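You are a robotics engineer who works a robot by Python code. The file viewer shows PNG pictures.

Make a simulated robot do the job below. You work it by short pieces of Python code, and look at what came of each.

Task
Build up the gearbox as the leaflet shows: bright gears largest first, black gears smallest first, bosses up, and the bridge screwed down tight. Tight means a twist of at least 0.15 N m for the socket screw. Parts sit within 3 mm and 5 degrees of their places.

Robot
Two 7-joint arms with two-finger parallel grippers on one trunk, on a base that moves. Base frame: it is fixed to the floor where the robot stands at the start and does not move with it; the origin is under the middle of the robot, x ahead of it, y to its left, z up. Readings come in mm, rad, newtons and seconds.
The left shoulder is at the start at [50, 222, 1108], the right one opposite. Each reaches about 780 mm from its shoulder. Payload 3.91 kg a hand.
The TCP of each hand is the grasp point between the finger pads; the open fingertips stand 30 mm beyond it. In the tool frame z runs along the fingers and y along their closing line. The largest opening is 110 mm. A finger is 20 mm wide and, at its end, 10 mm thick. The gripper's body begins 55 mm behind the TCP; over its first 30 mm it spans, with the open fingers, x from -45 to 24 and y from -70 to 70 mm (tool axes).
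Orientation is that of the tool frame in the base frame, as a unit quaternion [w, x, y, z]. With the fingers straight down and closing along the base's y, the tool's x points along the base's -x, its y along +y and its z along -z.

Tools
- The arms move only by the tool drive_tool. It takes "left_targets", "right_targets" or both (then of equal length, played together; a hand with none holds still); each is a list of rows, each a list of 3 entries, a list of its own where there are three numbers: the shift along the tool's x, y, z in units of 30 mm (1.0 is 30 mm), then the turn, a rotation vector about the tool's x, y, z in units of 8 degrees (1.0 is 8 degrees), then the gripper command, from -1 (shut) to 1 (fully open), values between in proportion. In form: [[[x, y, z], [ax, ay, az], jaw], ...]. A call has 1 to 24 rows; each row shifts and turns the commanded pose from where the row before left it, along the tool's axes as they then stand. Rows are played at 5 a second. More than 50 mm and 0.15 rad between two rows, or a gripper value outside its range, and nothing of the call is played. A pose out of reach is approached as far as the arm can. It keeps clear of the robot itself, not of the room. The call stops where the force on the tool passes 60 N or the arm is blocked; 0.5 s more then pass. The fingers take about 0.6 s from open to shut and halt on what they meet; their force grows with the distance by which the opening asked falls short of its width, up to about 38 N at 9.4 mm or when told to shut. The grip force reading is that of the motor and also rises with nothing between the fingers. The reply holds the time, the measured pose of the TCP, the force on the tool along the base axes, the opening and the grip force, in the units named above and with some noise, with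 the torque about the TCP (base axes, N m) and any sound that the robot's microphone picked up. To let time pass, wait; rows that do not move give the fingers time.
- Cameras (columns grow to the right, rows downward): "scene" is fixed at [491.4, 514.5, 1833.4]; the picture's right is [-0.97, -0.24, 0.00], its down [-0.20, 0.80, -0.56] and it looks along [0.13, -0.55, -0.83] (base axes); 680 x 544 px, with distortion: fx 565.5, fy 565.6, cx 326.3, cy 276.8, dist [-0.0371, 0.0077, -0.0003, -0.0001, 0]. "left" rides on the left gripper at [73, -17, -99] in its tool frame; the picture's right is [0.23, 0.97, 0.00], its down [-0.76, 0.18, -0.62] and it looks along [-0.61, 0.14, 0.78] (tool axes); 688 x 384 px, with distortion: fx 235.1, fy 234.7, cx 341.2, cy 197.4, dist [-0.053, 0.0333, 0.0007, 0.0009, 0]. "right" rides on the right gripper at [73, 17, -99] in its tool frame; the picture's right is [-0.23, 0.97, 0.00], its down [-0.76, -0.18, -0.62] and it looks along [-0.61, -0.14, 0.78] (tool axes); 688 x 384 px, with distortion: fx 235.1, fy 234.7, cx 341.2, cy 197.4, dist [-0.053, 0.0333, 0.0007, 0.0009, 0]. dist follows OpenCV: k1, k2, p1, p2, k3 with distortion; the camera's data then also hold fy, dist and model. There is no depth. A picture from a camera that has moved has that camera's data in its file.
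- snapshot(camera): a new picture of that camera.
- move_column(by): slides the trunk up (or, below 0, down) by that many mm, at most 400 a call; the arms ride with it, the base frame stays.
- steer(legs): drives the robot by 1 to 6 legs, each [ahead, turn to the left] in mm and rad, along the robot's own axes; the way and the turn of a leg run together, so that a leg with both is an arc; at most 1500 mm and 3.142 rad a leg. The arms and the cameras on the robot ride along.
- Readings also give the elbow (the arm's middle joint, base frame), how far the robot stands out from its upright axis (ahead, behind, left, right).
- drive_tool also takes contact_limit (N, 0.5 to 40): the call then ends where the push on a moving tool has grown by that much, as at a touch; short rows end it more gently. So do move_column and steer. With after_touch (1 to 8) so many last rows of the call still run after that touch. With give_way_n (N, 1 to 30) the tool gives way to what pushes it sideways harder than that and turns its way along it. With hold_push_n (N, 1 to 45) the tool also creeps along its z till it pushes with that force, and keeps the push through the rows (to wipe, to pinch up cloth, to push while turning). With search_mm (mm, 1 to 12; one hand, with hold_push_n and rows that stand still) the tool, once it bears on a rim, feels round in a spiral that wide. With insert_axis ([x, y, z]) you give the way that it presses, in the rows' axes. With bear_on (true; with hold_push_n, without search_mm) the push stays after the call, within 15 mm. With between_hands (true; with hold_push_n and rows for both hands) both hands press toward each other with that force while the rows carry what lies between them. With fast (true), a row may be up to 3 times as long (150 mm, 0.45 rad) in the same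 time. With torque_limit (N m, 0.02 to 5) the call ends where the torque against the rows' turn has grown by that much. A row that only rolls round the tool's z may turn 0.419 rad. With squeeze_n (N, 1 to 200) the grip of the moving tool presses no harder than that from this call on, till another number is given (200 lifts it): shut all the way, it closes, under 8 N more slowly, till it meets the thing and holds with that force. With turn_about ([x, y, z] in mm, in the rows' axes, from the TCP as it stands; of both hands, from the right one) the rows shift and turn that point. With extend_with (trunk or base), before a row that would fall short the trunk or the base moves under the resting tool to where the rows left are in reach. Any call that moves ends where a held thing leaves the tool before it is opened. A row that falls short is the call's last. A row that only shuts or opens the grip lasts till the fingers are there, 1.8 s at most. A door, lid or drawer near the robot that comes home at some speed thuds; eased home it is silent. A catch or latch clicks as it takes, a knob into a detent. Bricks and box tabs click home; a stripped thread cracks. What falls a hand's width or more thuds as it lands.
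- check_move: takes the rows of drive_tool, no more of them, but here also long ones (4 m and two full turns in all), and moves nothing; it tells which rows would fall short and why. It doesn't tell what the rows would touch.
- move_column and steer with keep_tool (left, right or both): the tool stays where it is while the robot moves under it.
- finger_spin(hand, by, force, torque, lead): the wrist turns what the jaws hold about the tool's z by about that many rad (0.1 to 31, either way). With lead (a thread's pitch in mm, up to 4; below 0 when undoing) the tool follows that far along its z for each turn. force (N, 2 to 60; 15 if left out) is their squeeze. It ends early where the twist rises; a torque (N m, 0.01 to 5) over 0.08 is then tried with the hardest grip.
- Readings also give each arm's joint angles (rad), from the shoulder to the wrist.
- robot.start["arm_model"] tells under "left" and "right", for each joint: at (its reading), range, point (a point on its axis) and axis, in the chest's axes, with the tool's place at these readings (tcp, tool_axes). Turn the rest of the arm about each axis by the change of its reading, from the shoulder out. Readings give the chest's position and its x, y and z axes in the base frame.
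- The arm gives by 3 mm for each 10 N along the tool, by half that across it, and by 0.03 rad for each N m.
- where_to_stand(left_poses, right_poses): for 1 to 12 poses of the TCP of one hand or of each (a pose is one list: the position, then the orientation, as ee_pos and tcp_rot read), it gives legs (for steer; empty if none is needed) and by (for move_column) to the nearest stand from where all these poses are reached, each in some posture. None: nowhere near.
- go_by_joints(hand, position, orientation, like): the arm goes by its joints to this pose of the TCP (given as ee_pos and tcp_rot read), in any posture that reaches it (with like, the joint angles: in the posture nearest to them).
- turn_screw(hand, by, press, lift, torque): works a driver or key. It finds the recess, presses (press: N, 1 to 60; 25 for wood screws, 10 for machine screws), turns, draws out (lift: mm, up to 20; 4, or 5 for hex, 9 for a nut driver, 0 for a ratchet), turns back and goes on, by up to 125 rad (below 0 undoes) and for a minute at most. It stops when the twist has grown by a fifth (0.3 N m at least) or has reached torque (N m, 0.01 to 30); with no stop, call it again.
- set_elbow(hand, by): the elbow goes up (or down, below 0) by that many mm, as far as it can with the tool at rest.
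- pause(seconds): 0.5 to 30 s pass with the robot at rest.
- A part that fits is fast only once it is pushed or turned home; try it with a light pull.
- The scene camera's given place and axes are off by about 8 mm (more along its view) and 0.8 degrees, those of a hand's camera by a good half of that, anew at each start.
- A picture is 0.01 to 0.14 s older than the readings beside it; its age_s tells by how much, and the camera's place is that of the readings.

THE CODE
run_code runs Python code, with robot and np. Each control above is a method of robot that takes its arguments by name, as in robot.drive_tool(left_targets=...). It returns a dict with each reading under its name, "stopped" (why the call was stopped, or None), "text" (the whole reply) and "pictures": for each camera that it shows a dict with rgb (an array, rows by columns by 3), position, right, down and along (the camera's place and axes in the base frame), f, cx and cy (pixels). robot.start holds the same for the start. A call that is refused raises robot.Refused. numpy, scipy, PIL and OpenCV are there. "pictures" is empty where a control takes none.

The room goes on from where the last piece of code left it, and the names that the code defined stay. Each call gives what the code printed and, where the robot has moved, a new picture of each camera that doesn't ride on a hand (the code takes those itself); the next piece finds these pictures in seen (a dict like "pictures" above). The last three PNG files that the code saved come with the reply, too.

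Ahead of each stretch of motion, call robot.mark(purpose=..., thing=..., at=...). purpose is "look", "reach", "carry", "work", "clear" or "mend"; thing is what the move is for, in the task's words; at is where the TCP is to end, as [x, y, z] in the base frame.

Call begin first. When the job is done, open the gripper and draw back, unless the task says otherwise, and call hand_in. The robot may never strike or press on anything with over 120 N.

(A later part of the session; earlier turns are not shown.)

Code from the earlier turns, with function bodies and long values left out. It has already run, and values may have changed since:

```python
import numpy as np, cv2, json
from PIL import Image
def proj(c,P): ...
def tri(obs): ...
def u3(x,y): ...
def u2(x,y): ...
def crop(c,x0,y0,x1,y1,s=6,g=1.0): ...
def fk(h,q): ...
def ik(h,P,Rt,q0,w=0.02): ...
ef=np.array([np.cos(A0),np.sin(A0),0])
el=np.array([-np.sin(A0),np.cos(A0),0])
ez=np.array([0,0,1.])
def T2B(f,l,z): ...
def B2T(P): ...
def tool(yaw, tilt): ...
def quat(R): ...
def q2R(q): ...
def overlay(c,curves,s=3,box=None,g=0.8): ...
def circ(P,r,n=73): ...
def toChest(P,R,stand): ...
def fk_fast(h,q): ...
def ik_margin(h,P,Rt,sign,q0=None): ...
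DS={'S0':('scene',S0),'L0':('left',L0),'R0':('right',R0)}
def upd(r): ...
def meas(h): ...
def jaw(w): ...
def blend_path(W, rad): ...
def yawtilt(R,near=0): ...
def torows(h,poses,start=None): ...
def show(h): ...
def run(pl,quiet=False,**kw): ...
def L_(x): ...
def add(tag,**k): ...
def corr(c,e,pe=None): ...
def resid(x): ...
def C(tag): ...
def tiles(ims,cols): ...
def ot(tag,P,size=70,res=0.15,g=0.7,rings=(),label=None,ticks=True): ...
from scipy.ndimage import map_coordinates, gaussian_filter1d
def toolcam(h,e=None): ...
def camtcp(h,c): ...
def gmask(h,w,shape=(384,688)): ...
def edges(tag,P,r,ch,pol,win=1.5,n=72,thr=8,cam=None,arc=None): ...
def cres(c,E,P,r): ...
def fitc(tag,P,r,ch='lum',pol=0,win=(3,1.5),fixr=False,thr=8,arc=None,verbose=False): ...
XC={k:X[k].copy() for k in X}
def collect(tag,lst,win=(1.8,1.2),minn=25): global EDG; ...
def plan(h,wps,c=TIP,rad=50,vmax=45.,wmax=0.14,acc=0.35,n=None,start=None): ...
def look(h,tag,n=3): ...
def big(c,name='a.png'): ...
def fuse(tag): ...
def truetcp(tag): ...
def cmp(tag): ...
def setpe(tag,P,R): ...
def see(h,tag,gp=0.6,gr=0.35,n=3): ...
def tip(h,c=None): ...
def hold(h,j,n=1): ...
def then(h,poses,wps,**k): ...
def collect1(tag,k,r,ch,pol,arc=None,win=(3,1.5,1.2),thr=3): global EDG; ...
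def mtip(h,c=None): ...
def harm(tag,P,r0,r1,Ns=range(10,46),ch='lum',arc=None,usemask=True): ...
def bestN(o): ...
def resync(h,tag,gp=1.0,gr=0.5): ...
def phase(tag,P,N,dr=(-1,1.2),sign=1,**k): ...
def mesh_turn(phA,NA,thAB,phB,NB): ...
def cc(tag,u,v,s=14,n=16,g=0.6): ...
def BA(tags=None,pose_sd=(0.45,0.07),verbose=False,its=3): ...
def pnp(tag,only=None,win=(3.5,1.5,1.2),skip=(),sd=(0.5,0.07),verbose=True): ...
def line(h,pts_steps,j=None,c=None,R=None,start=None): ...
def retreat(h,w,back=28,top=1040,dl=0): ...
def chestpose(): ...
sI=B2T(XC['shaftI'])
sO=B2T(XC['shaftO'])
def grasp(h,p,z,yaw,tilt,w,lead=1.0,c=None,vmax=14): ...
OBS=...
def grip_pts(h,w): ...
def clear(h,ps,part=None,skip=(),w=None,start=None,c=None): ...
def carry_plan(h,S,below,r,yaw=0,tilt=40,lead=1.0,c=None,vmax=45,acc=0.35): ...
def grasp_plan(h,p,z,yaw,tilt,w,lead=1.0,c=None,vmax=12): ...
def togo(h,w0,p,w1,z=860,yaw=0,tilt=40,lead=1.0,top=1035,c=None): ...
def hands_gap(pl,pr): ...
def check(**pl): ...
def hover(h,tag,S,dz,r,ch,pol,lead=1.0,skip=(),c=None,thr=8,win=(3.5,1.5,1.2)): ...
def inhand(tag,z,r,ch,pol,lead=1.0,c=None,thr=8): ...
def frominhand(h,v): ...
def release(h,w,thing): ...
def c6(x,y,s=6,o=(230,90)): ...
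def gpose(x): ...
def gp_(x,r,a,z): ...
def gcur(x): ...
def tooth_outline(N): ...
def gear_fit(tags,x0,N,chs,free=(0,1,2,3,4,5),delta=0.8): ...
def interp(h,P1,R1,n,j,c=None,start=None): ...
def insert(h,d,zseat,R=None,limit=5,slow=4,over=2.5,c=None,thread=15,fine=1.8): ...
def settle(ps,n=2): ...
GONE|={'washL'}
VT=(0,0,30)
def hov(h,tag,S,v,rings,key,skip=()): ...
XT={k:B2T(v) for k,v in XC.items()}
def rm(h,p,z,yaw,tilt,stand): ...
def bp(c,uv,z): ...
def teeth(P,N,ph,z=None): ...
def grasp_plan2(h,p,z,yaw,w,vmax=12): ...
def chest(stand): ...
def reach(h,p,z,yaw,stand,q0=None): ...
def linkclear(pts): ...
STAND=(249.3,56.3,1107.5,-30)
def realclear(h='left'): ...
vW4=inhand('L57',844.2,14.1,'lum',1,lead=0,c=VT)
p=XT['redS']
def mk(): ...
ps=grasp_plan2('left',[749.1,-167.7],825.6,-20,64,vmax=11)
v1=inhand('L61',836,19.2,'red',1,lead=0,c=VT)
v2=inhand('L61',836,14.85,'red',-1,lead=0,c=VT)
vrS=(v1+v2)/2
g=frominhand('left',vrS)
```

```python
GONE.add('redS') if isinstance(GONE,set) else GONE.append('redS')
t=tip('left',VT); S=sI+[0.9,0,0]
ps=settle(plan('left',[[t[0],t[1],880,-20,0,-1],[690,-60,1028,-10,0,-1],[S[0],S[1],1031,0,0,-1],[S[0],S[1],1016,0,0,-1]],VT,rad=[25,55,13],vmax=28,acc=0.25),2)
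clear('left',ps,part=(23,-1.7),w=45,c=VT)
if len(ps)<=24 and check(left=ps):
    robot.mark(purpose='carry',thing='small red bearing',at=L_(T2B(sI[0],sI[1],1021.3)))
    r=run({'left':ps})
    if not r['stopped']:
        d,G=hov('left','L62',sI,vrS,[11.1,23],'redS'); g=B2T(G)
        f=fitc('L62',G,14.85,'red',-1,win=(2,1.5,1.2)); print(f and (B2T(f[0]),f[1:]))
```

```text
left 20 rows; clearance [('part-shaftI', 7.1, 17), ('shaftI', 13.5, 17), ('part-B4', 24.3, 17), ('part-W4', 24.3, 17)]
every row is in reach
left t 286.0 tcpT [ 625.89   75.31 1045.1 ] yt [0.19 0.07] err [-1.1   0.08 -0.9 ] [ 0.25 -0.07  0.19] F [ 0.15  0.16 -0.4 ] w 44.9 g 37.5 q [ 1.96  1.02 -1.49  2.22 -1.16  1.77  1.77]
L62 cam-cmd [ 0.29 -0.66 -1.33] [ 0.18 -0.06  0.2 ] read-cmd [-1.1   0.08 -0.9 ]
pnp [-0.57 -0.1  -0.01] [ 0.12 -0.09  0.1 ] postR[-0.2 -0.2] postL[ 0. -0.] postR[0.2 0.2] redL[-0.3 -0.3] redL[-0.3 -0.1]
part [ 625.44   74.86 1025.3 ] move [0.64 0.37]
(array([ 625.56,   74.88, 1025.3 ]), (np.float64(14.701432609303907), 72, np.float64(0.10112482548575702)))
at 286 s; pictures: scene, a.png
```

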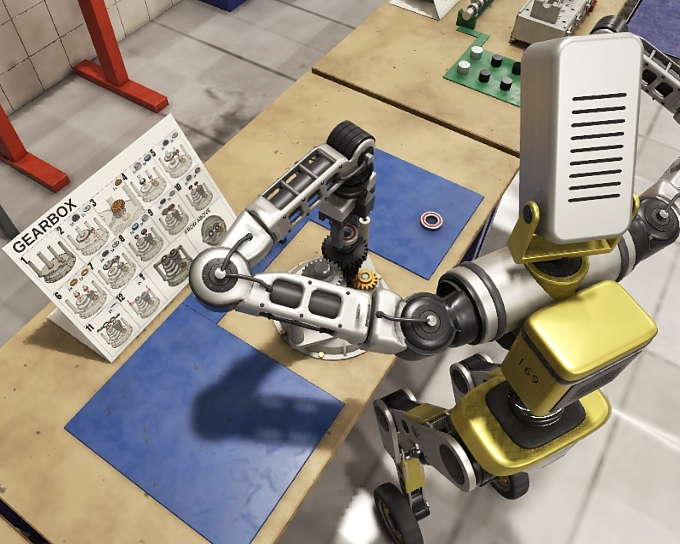

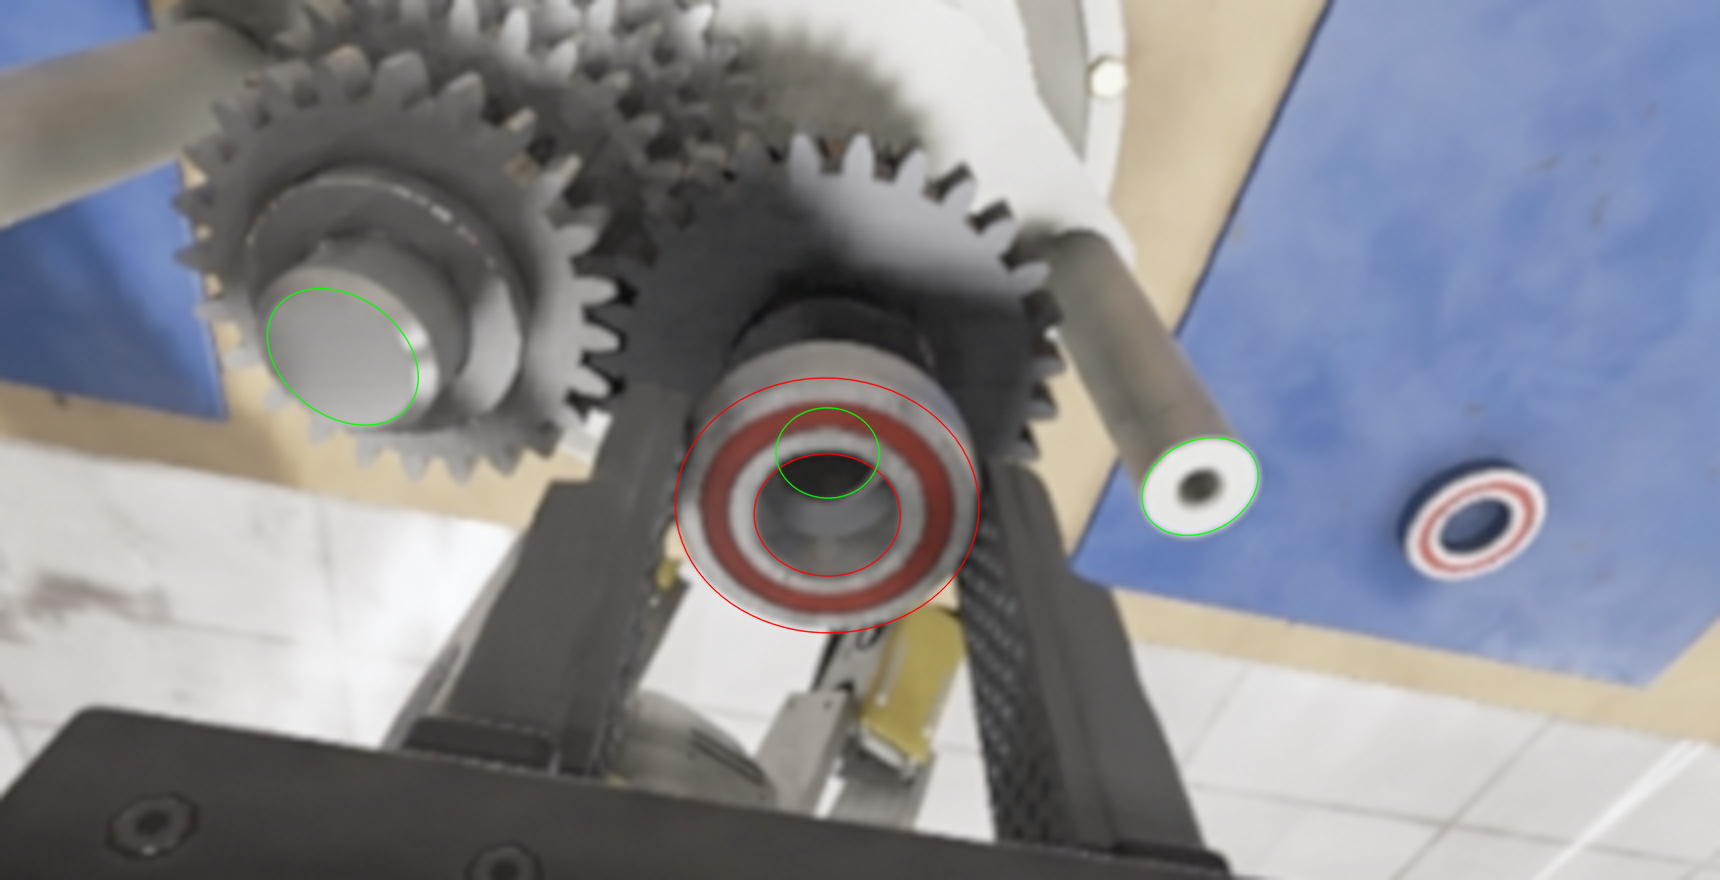

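```python
r=insert('left',[0.5,0.35],990.8,c=VT,thread=15,limit=7)
see('left','L63',gp=0.8); pnp('L63')
g=frominhand('left',vrS); print(g,tip('left',VT))
overlay(C('L63'),[(circ(T2B(*g),23),(255,0,0))],4,(130,20,560,270),.7).save('a.png')
```

```text
STOPPED: stopped in row 8 (left hand): the force on the tool changed by as much as was asked; the commanded pose now lies on the row's line, as far along as the tool got
left t 288.1 tcpT [ 626.58   75.45 1034.2 ] yt [ 0.19 -0.04] err [0. 0. 0.] [0. 0. 0.] F [-2.   -0.94 -1.8 ] w 44.9 g 37.2 q [ 1.94  1.03 -1.5   2.23 -1.18  1.75  1.77]
tip [ 626.56   75.57 1004.2 ] wanted 990.8 meanF None tq [-0.03, 0.03, 0.01]
L63 cam-cmd [-0.08  0.58  0.77] [-0.09  0.04 -0.17] read-cmd [0. 0. 0.]
pnp [-0.22 -0.38  0.17] [-0.01  0.02 -0.07] postR[-0.1 -0.2] postL[ 0.1 -0.1] postR[0.4 0.2] shaftO[-0.5  0.4] redL[-0.3 -0.1] redL[-0.3  0.1]
[ 625.49   75.19 1015.  ] [ 626.25   75.47 1004.71]
at 288 s; pictures: scene, a.png
```

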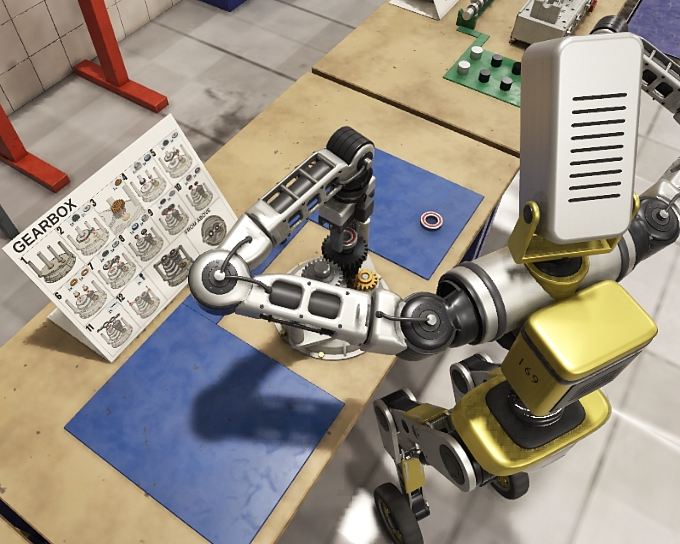

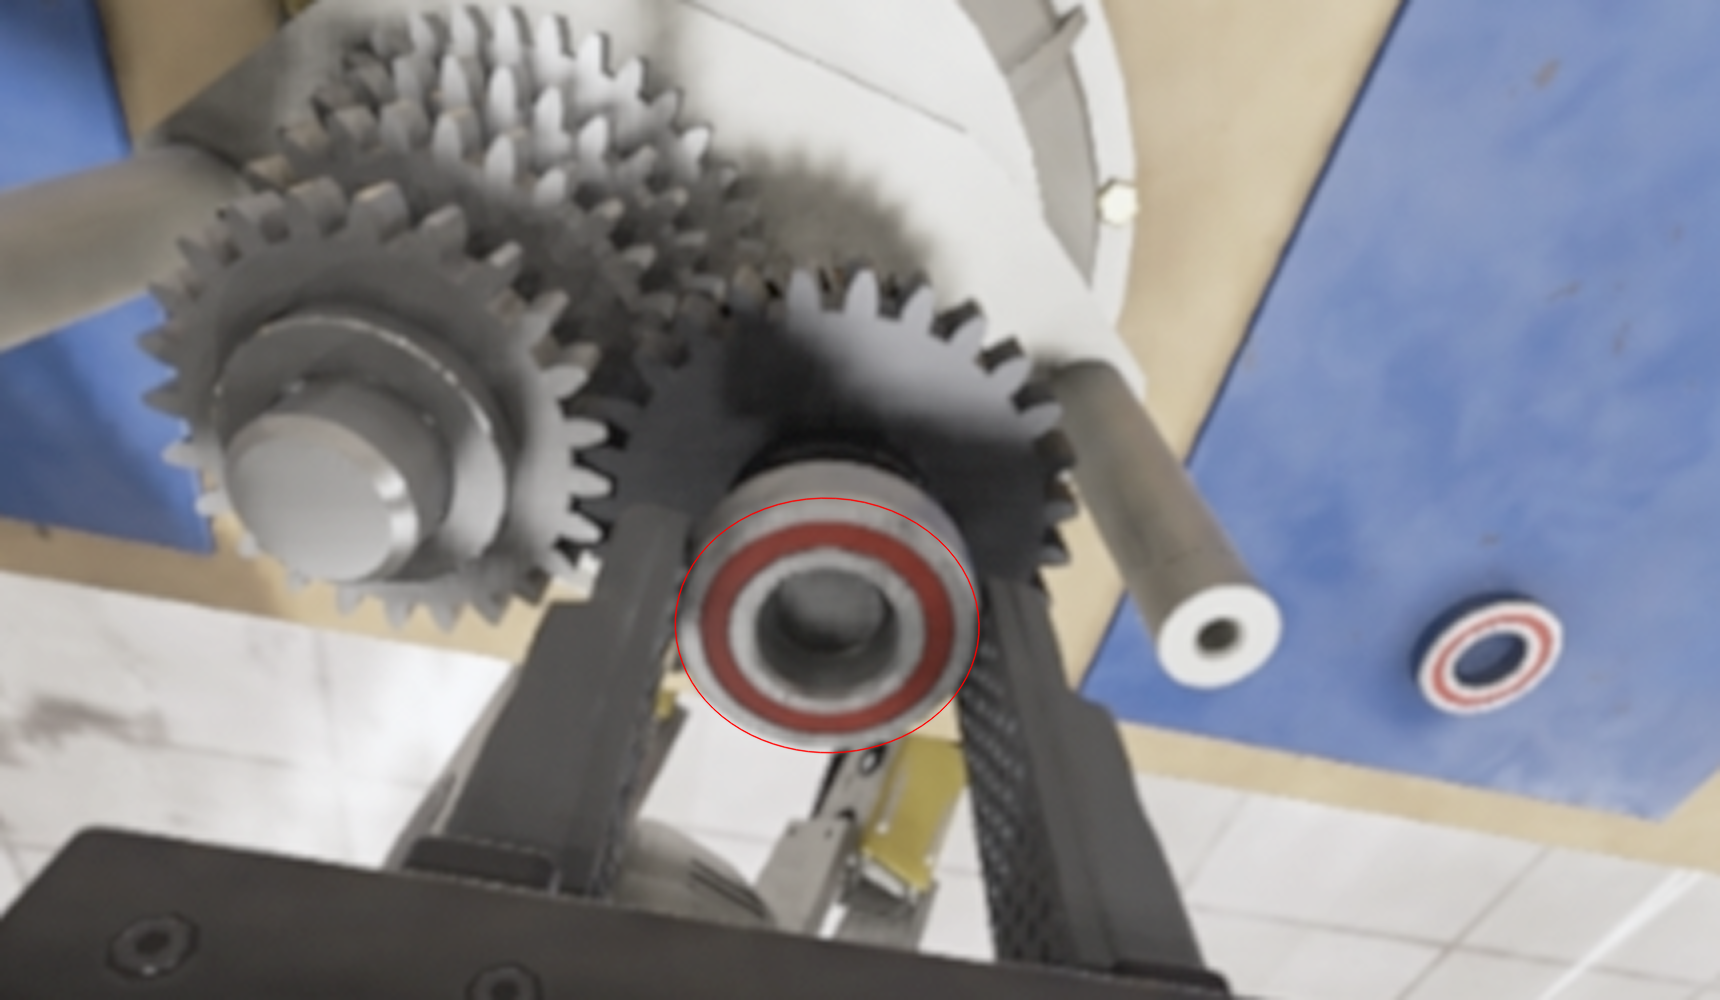

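```python
t=tip('left',VT); x,y=t[0]-0.65,t[1]-0.45
ps=settle(line('left',[([x,y,t[2]],9),([x,y,t[2]-0.5],9),([x,y,988.3],2.0)],c=VT),2); print(len(ps))
r=run({'left':ps},contact_limit=8); print(mtip('left',VT),r.get('left_mean force'),r['left_torque'])
see('left','L64',gp=0.8); pnp('L64')
g=frominhand('left',vrS); print(g,tip('left',VT))
overlay(C('L64'),[(circ(T2B(*g),23),(255,0,0))],4,(130,20,560,270),.7).save('a.png')
```

```text
12
left t 290.6 tcpT [ 625.97   75.66 1020.1 ] yt [0.19 0.11] err [0.34 0.74 1.8 ] [-0.17 -0.18  0.1 ] F [0.81 1.57 4.9 ] w 45.1 g 36.7 q [ 1.9   1.04 -1.52  2.25 -1.22  1.72  1.78]
[626.03  75.67 990.1 ] [0.52, 0.41, 4.42] [-0.01, 0.1, 0.02]
L64 cam-cmd [1.14 1.4  2.61] [-0.22 -0.14 -0.02] read-cmd [0.34 0.74 1.8 ]
pnp [-0.02 -0.47  0.31] [-0.06  0.01  0.01] postL[0.1 0.4] postR[-0.1 -0.3] postL[ 0.3 -0.4] postR[0.4 0.3] shaftO[-0.5  0.3] redL[-0.2  0.1] redL[-0.3  0.2]
[ 625.46   74.97 1000.68] [626.23  75.22 990.38]
at 291 s; pictures: scene, a.png
```

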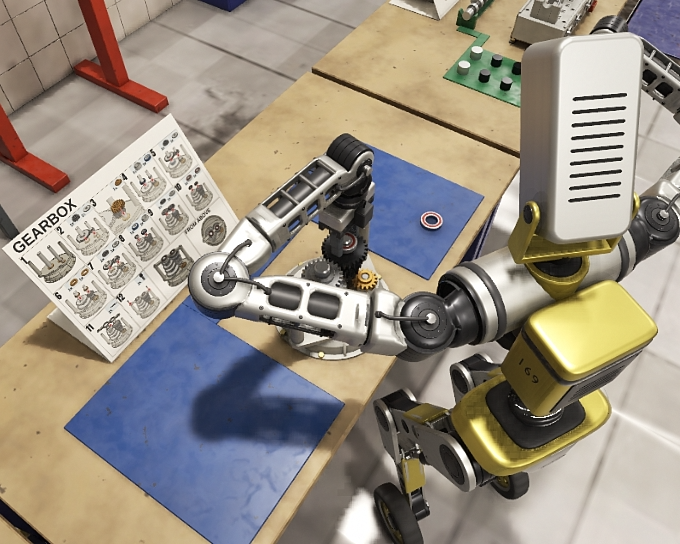

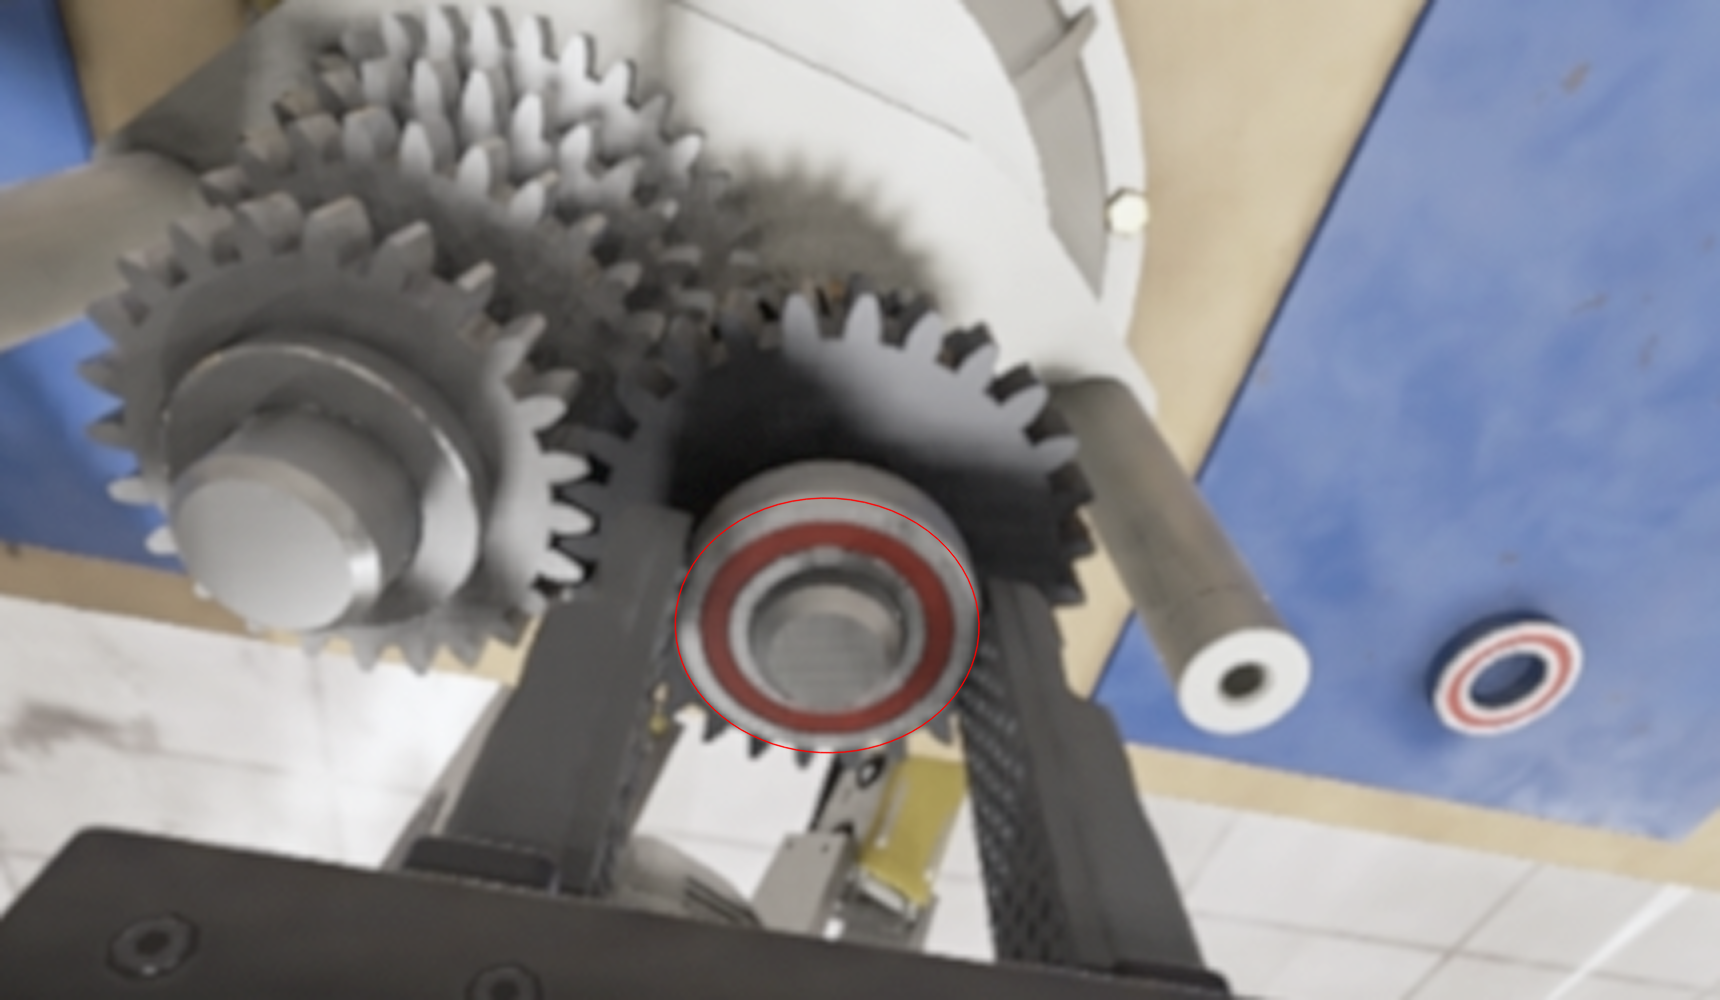

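```python
OBS['redS']=[626.1,75.2,23,1001]
p=XT['redL']
def mk():
    t=tip('left',VT)
    return plan('left',[[t[0],t[1],1034,0,0,jaw(58)],[595,-90,1022,-12,0,jaw(70)],[p[0],p[1],930,-25,0,jaw(70)],[p[0],p[1],862,-25,0,jaw(70)]],VT,rad=[20,55,35],vmax=42)
ps=mk(); clear('left',ps,c=VT)
q,e,m,pts=reach('left',p,825,-25,STAND); print(q,e,m,np.round(pts[3]),linkclear(pts))
if check(left=ps+plan('left',[[p[0],p[1],825,-25,0,jaw(70)]],VT,start=ps[-1][:2])):
    release('left',58,'small red bearing')
    robot.mark(purpose='reach',thing='large red bearing',at=L_(T2B(p[0],p[1],855.6)))
    r=run({'left':mk()}); realclear()
    see('left','L65'); pnp('L65'); big(DS['L65'][1],'a.png')
    for rr,pol in ((22,1),(17.7,-1)):
        f=fitc('L65',XC['redL'],rr,'red',pol,win=(3,1.5,1.2)); print(f and (B2T(f[0]),f[1:]))
```

```text
left 13 rows; clearance [('B4', 3.2, 0), ('W4', 3.3, 0), ('redS', 7.0, 1), ('shaftI', 17.9, 1)]
[ 1.55  0.02 -1.75  1.48 -1.58  1.39  1.54] 0.0001847794814795773 0.42421316399106046 [ 655.   64. 1096.] 89.67284302600929
every row is in reach
left t 294.7 tcpT [ 559.22 -203.19  889.6 ] yt [-24.92   0.26] err [-1.32  1.03 -2.4 ] [-0.12 -0.22  0.08] F [ 0.48 -0.15 -0.9 ] w 69.9 g 0.0 q [ 1.62  0.04 -1.71  1.51 -1.51  1.44  1.56]
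elbow [ 657.   66. 1118.] [ 660.   66. 1118.] wrist [ 558. -202. 1081.] link axis to posts 109
L65 cam-cmd [-0.76  1.44 -1.9 ] [-0.11 -0.13  0.06] read-cmd [-1.32  1.03 -2.4 ]
pnp [-0.61  0.59 -0.23] [-0.04 -0.03  0.02] redL[-0.1  0.1] redL[ 0.  -0.1]
(array([ 560.49, -204.13,  836.54]), (np.float64(22.350661201994985), 72, np.float64(0.08039833442119712)))
(array([ 560.55, -204.31,  836.54]), (np.float64(17.813057543260218), 71, np.float64(0.09875685190803025)))
at 295 s; pictures: scene, a.png
```

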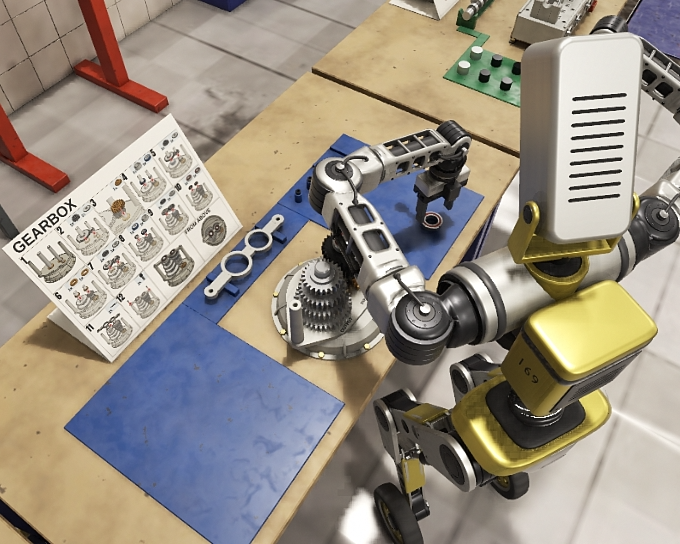

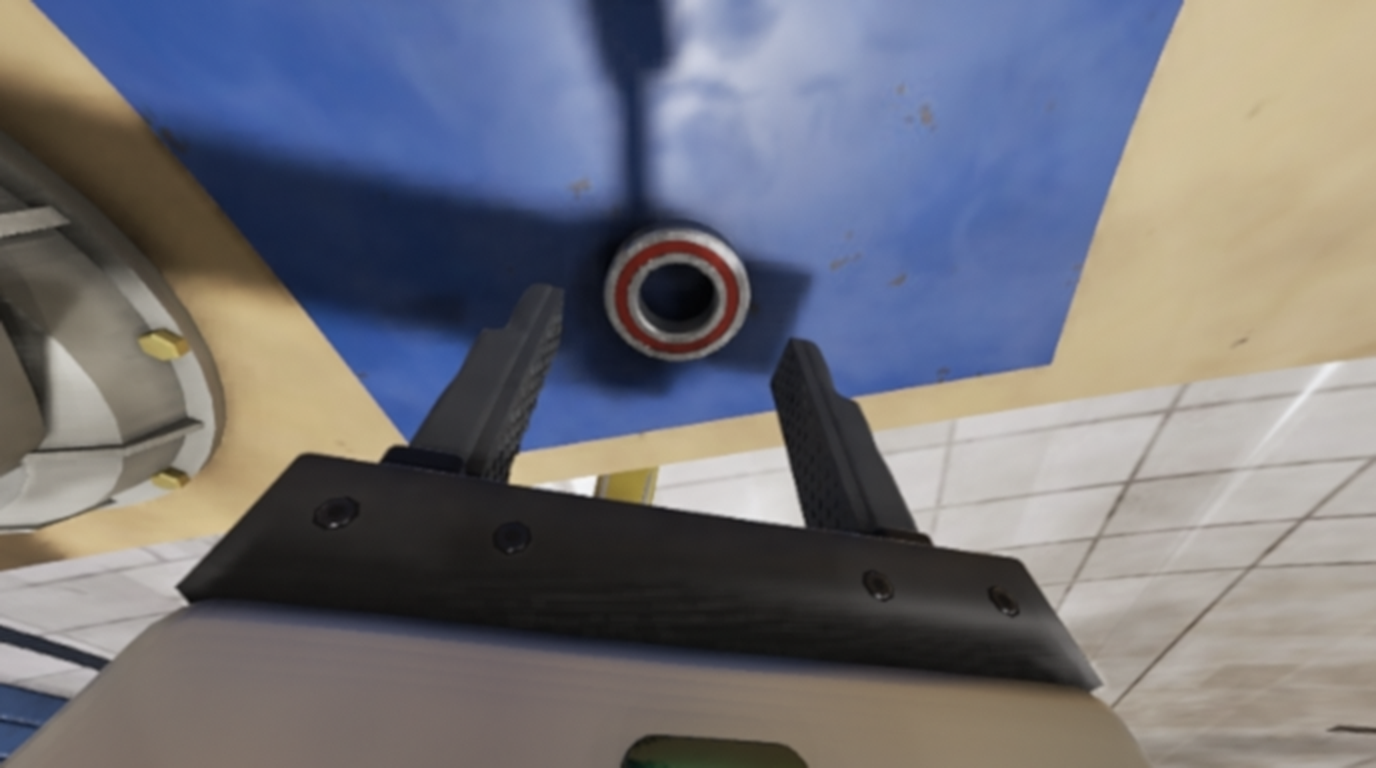

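```python
ps=grasp_plan2('left',[560.5,-204.2],825.8,-25,70,vmax=11)
r=run({'left':ps}); realclear()
see('left','L66')
v1=inhand('L66',836,22.2,'red',1,lead=0,c=VT); v2=inhand('L66',836,17.75,'red',-1,lead=0,c=VT); vrL=(v1+v2)/2; print(vrL,tip('left',VT))
g=frominhand('left',vrL)
overlay(C('L66'),[(circ(T2B(*g),14.1),(0,255,0)),(circ(T2B(*g),26),(255,0,0))],5,(220,70,460,260),1).save('a.png')
```

```text
left t 297.1 tcpT [ 560.86 -205.36  855.7 ] yt [-25.18  -0.15] err [ 0.36 -1.16 -0.1 ] [ 0.12  0.11 -0.18] F [ 0.16 -0.15  0.4 ] w 51.1 g 38.1 q [ 1.56  0.02 -1.76  1.47 -1.56  1.39  1.54]
elbow [ 655.   62. 1099.] [ 654.   63. 1097.] wrist [ 562. -206. 1046.] link axis to posts 92
L66 cam-cmd [ 1.17 -0.94 -2.22] [ 0.22  0.01 -0.22] read-cmd [ 0.36 -1.16 -0.1 ]
in hand [-1.81  0.67 10.9 ] [22.4 61.   0.1]
in hand [-1.8   0.65 10.9 ] [17.79 72.    0.17]
[-1.92  0.16 19.11] [ 560.94 -204.8   825.1 ]
at 297 s; pictures: scene, a.png
```

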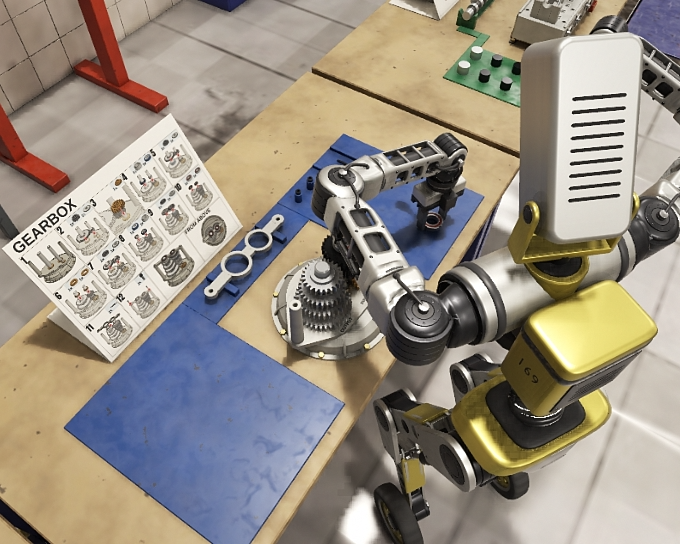

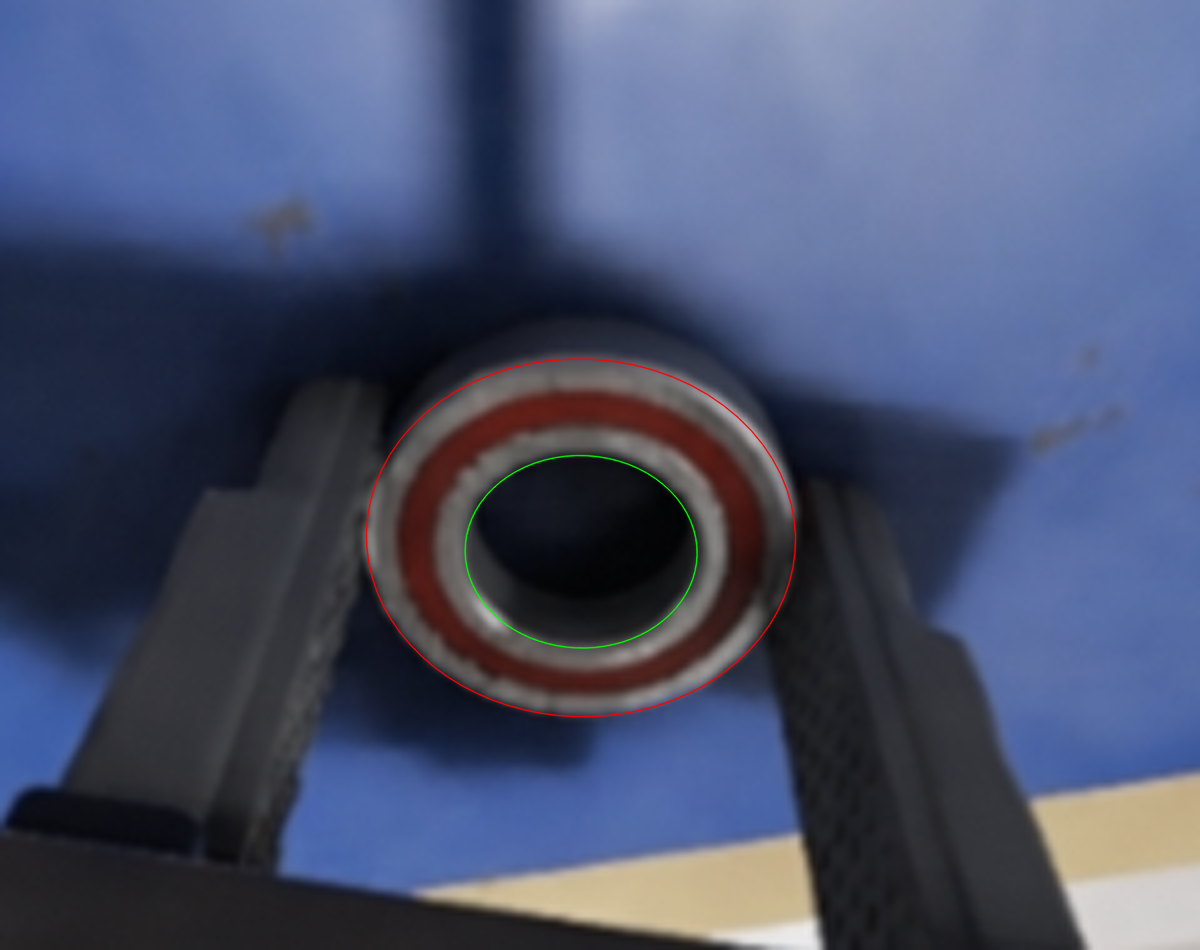

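```python
GONE.add('redL') if isinstance(GONE,set) else GONE.append('redL')
t=tip('left',VT); S=sO+[1.7,0,0]
ps=settle(plan('left',[[t[0],t[1],875,-25,0,-1],[600,-130,945,-19,0,-1],[620,-55,1030,-13,0,-1],[S[0],S[1],1032,0,0,-1],[S[0],S[1],1016,0,0,-1]],VT,rad=[22,50,50,13],vmax=29,acc=0.25),2)
clear('left',ps,part=(26,-1.5),w=51,c=VT)
if len(ps)<=24 and check(left=ps):
    robot.mark(purpose='carry',thing='large red bearing',at=L_(T2B(sO[0],sO[1],1020.3)))
    r=run({'left':ps})
    if not r['stopped']:
        d,G=hov('left','L67',sO,vrL,[14.1,26],'redL'); g=B2T(G)
        f=fitc('L67',G,17.75,'red',-1,win=(2,1.5,1.2)); print(f and (B2T(f[0]),f[1:]))
```

```text
left 22 rows; clearance [('part-shaftO', 7.3, 19), ('shaftO', 13.2, 19), ('redS', 20.6, 18), ('postR', 21.6, 10)]
every row is in reach
left t 301.6 tcpT [ 628.11  152.53 1047.7 ] yt [0.08 0.  ] err [ 1.35 -0.77  1.7 ] [0.   0.   0.08] F [ 0.71 -0.49 -0.2 ] w 51.1 g 37.8 q [ 1.98  1.32 -1.45  2.33 -1.13  1.87  1.6 ]
L67 cam-cmd [ 1.7  -0.49  0.12] [-0.16 -0.02  0.  ] read-cmd [ 1.35 -0.77  1.7 ]
pnp [ 0.51  0.48 -0.06] [-0.1   0.04 -0.12] postR[ 0.1 -0.3] postR[0.2 0.4] shaftI[-0.3 -0.2]
part [ 626.53  153.05 1027.59] move [-1.47  0.25]
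(array([ 626.46,  152.98, 1027.59]), (np.float64(17.73034969519032), 72, np.float64(0.10067915374809347)))
at 302 s; pictures: scene, a.png
```

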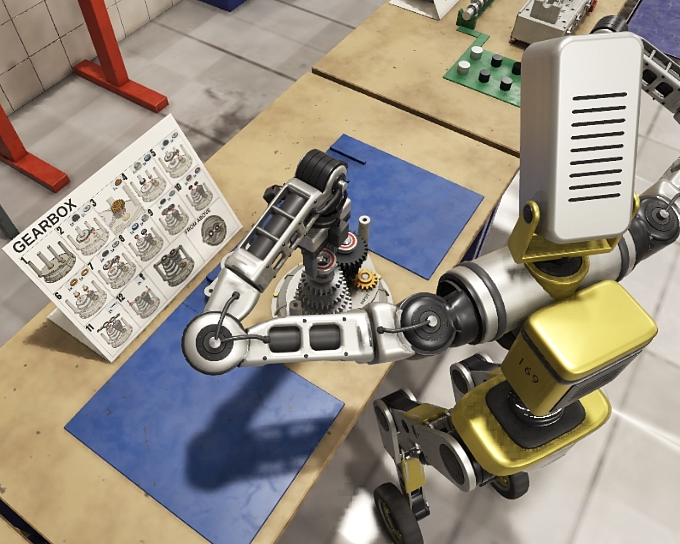

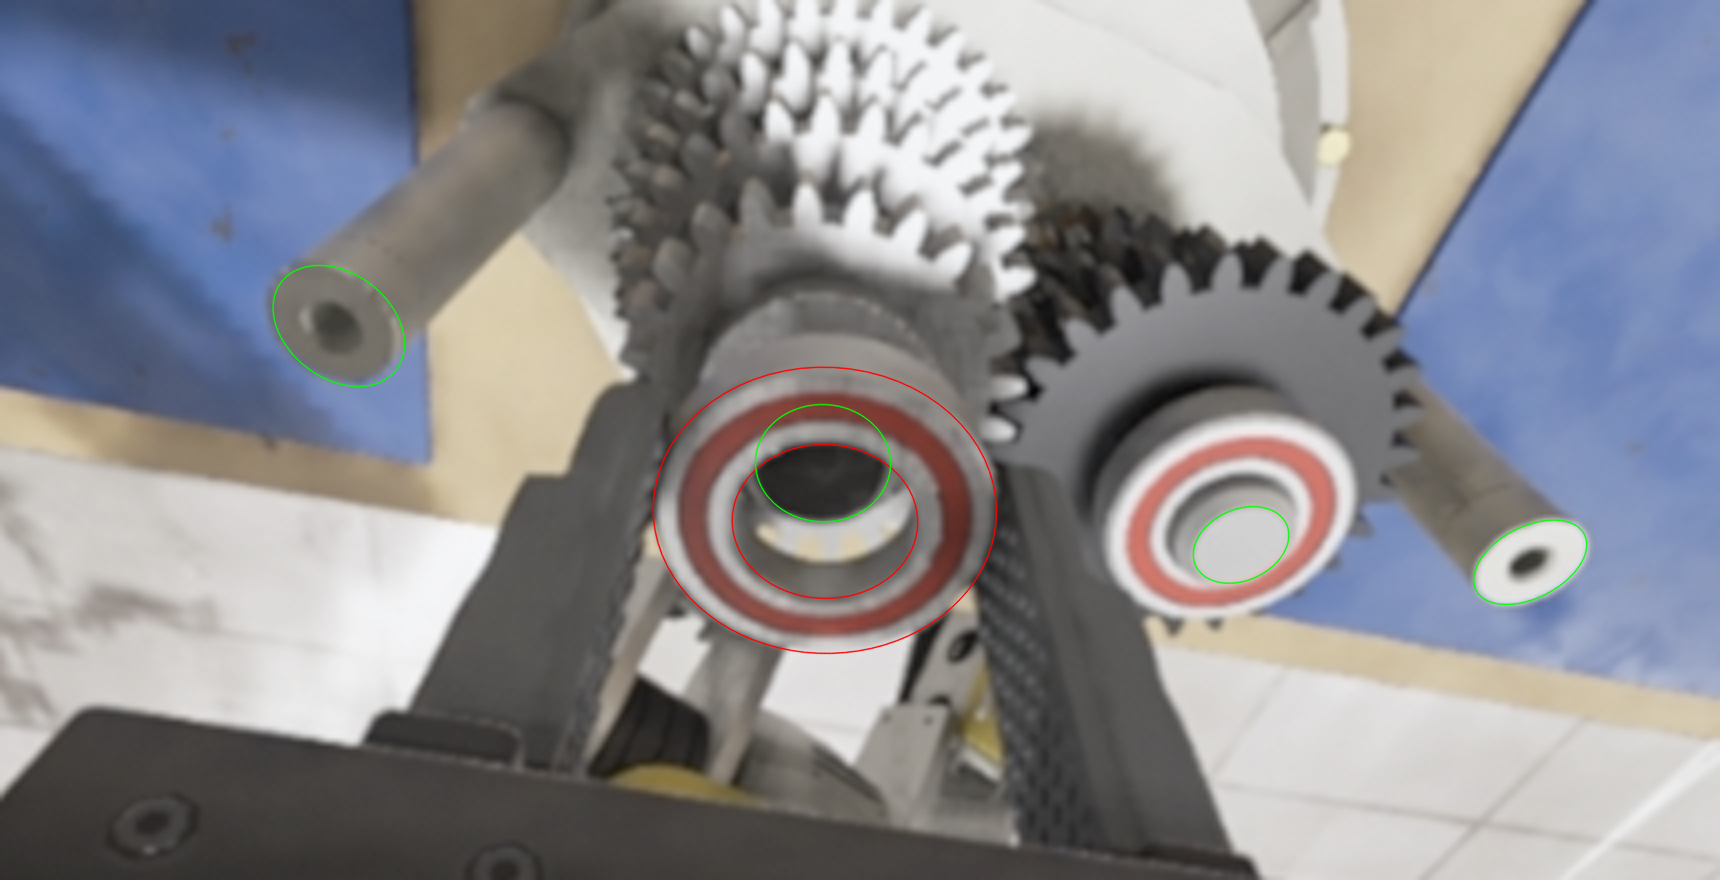

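```python
r=insert('left',[-1.5,0.2],990.2,c=VT,thread=15,limit=8)
see('left','L68',gp=0.8); pnp('L68')
g=frominhand('left',vrL); print(g,tip('left',VT))
overlay(C('L68'),[(circ(T2B(*g),26),(255,0,0))],4,(130,20,560,270),.7).save('a.png')
```

```text
STOPPED: stopped in row 15 (left hand): the force on the tool changed by as much as was asked; the commanded pose now lies on the row's line, as far along as the tool got
left t 305.3 tcpT [ 628.21  153.73 1018.5 ] yt [0.08 0.  ] err [0. 0. 0.] [0. 0. 0.] F [-0.44 -0.26  0.4 ] w 51.1 g 38.0 q [ 1.92  1.36 -1.48  2.38 -1.2   1.81  1.59]
tip [628.21 153.73 988.5 ] wanted 990.2 meanF [-0.03, -0.29, 6.68] tq [0.06, 0.0, -0.02]
L68 cam-cmd [-0.45  0.36  1.45] [-0.08  0.02 -0.07] read-cmd [0. 0. 0.]
pnp [-1.1   0.28  0.58] [-0.21  0.19 -0.02] postL[0.2 0.1] postR[0.4 0.3] shaftI[-0.3 -0.3]
[ 624.79  153.47 1000.77] [626.69 153.58 989.87]
at 305 s; pictures: scene, a.png
```

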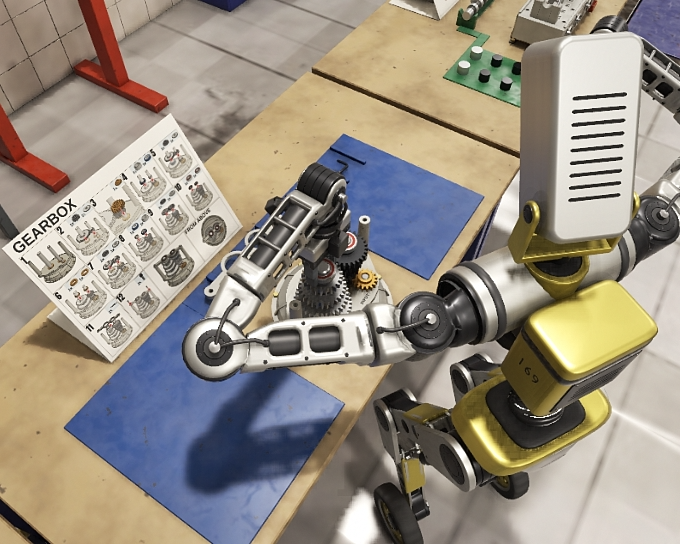

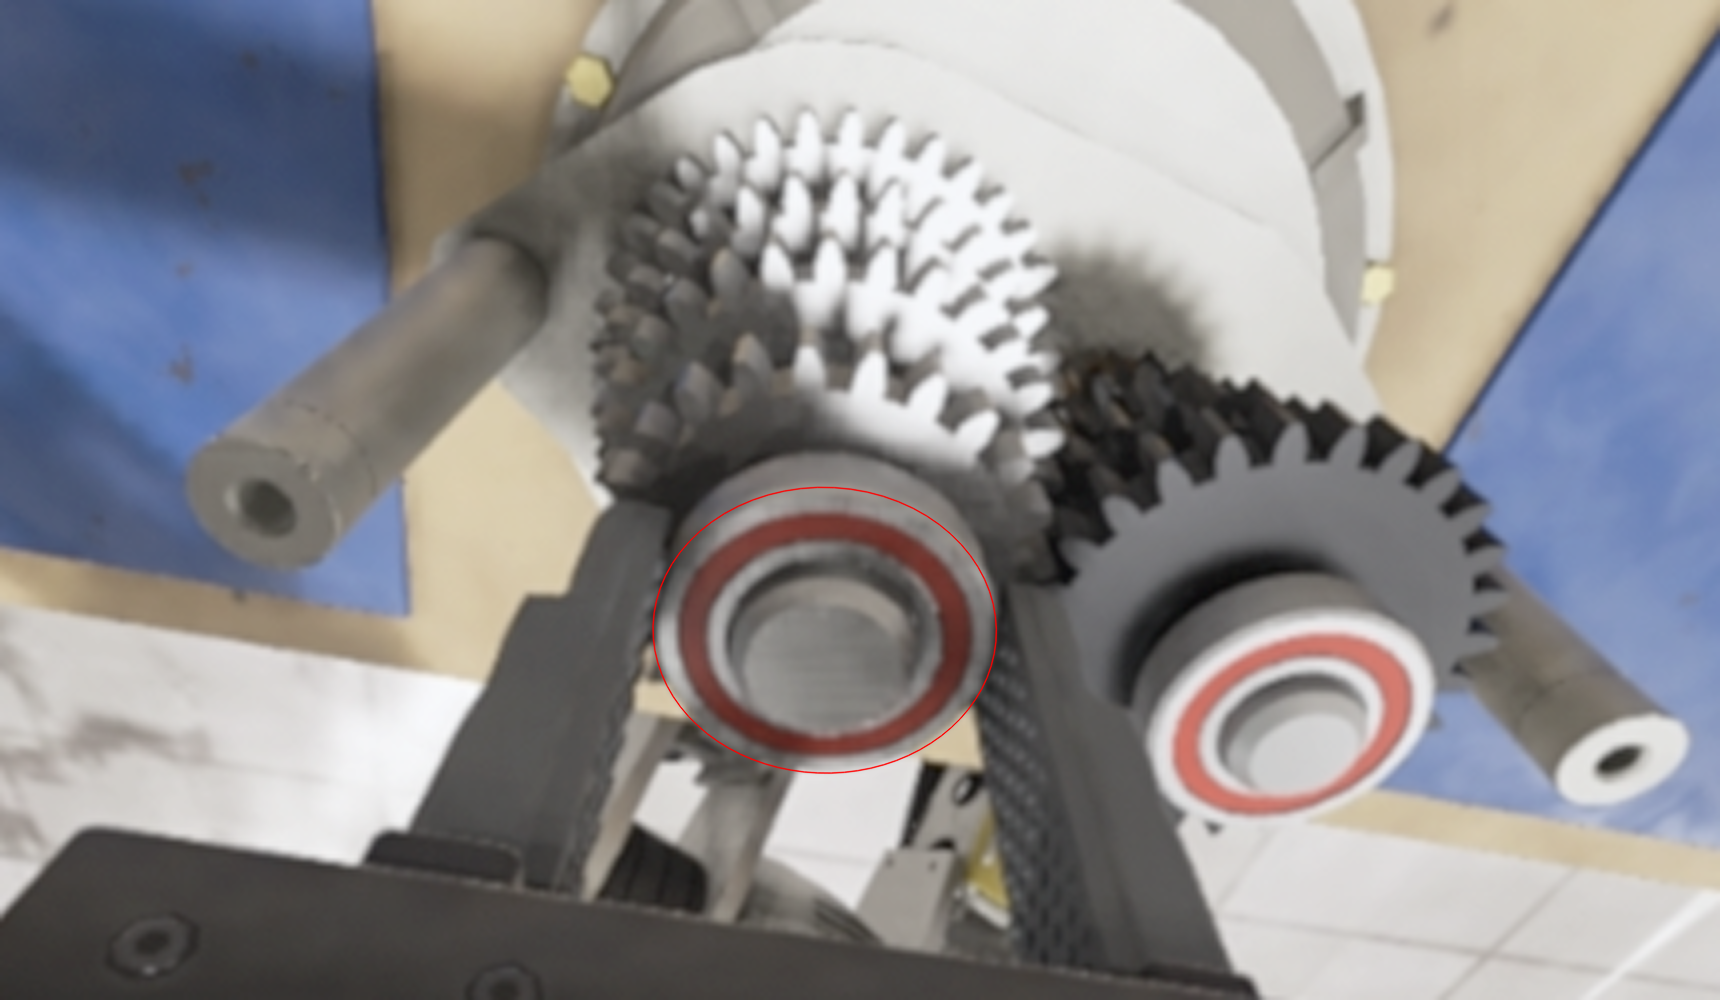

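```python
OBS['redL']=[625.1,153.3,26,1001]
def rect(tag,f0,f1,l0,l1,z,s=4,g=0.8):
    c=C(tag); F,Lt=np.meshgrid(np.arange(f1,f0,-1/s),np.arange(l1,l0,-1/s),indexing='ij')
    Q=F.reshape(-1,1)*ef+Lt.reshape(-1,1)*el+z*ez; uv=proj(c,Q); im=DS[tag][1]['rgbf']
    o=np.stack([map_coordinates(im[...,k],[uv[:,1],uv[:,0]],order=3,cval=0) for k in range(3)],1).reshape(F.shape+(3,))
    a=(255*np.clip(o/255,0,1)**g).astype(np.uint8).copy()
    import cv2
    for l in range(int(np.ceil(l0/20)*20),int(l1),20):
        x=int((l1-l)*s); cv2.line(a,(x,0),(x,8),(255,255,0),1); cv2.putText(a,str(l),(x-12,22),0,0.4,(255,255,0),1)
    for f in range(int(np.ceil(f0/20)*20),int(f1),20):
        y=int((f1-f)*s); cv2.line(a,(0,y),(8,y),(255,255,0),1); cv2.putText(a,str(f),(10,y+4),0,0.4,(255,255,0),1)
    return Image.fromarray(a)
tiles([rect(t,790,905,-30,275,851,4) for t in ('L51','R34')],1).save('a.png')
for k in ('brO','brI','brL','brR'): print(k,B2T(XC[k]))
for k,rs in (('brO',(26.5,33)),('brI',(23.5,30))):
    for rr,pol in zip(rs,(1,-1)):
        for tg in ('L51','R34'):
            f=fitc(tg,np.r_[XC[k][:2],851],rr,'r',pol,win=(3,1.5,1.2)); print(k,tg,f and (B2T(f[0]),np.round(f[1:],2)))
```

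```text
brO [846.69 155.3  850.73]
brI [847.46  76.42 851.57]
brL [845.9  242.31 851.09]
brR [849.23   5.05 850.41]
brO L51 (array([848.13, 155.73, 851.  ]), array([26.05, 63.  ,  0.1 ]))
brO R34 (array([846.69, 154.87, 851.  ]), array([25.33, 31.  ,  0.1 ]))
brO L51 (array([848.06, 156.7 , 851.  ]), array([34.15, 58.  ,  0.09]))
brO R34 (array([847.35, 156.01, 851.  ]), array([33.9 , 30.  ,  0.13]))
brI L51 (array([849.09,  78.63, 851.  ]), array([23.54, 62.  ,  0.1 ]))
brI R34 (array([848.44,  77.37, 851.  ]), array([23.1, 72. ,  0.1]))
brI L51 (array([849.09,  78.68, 851.  ]), array([30.8, 46. ,  0.1]))
brI R34 (array([848.27,  78.21, 851.  ]), array([30.92, 54.  ,  0.11]))
at 305 s; pictures: a.png
```

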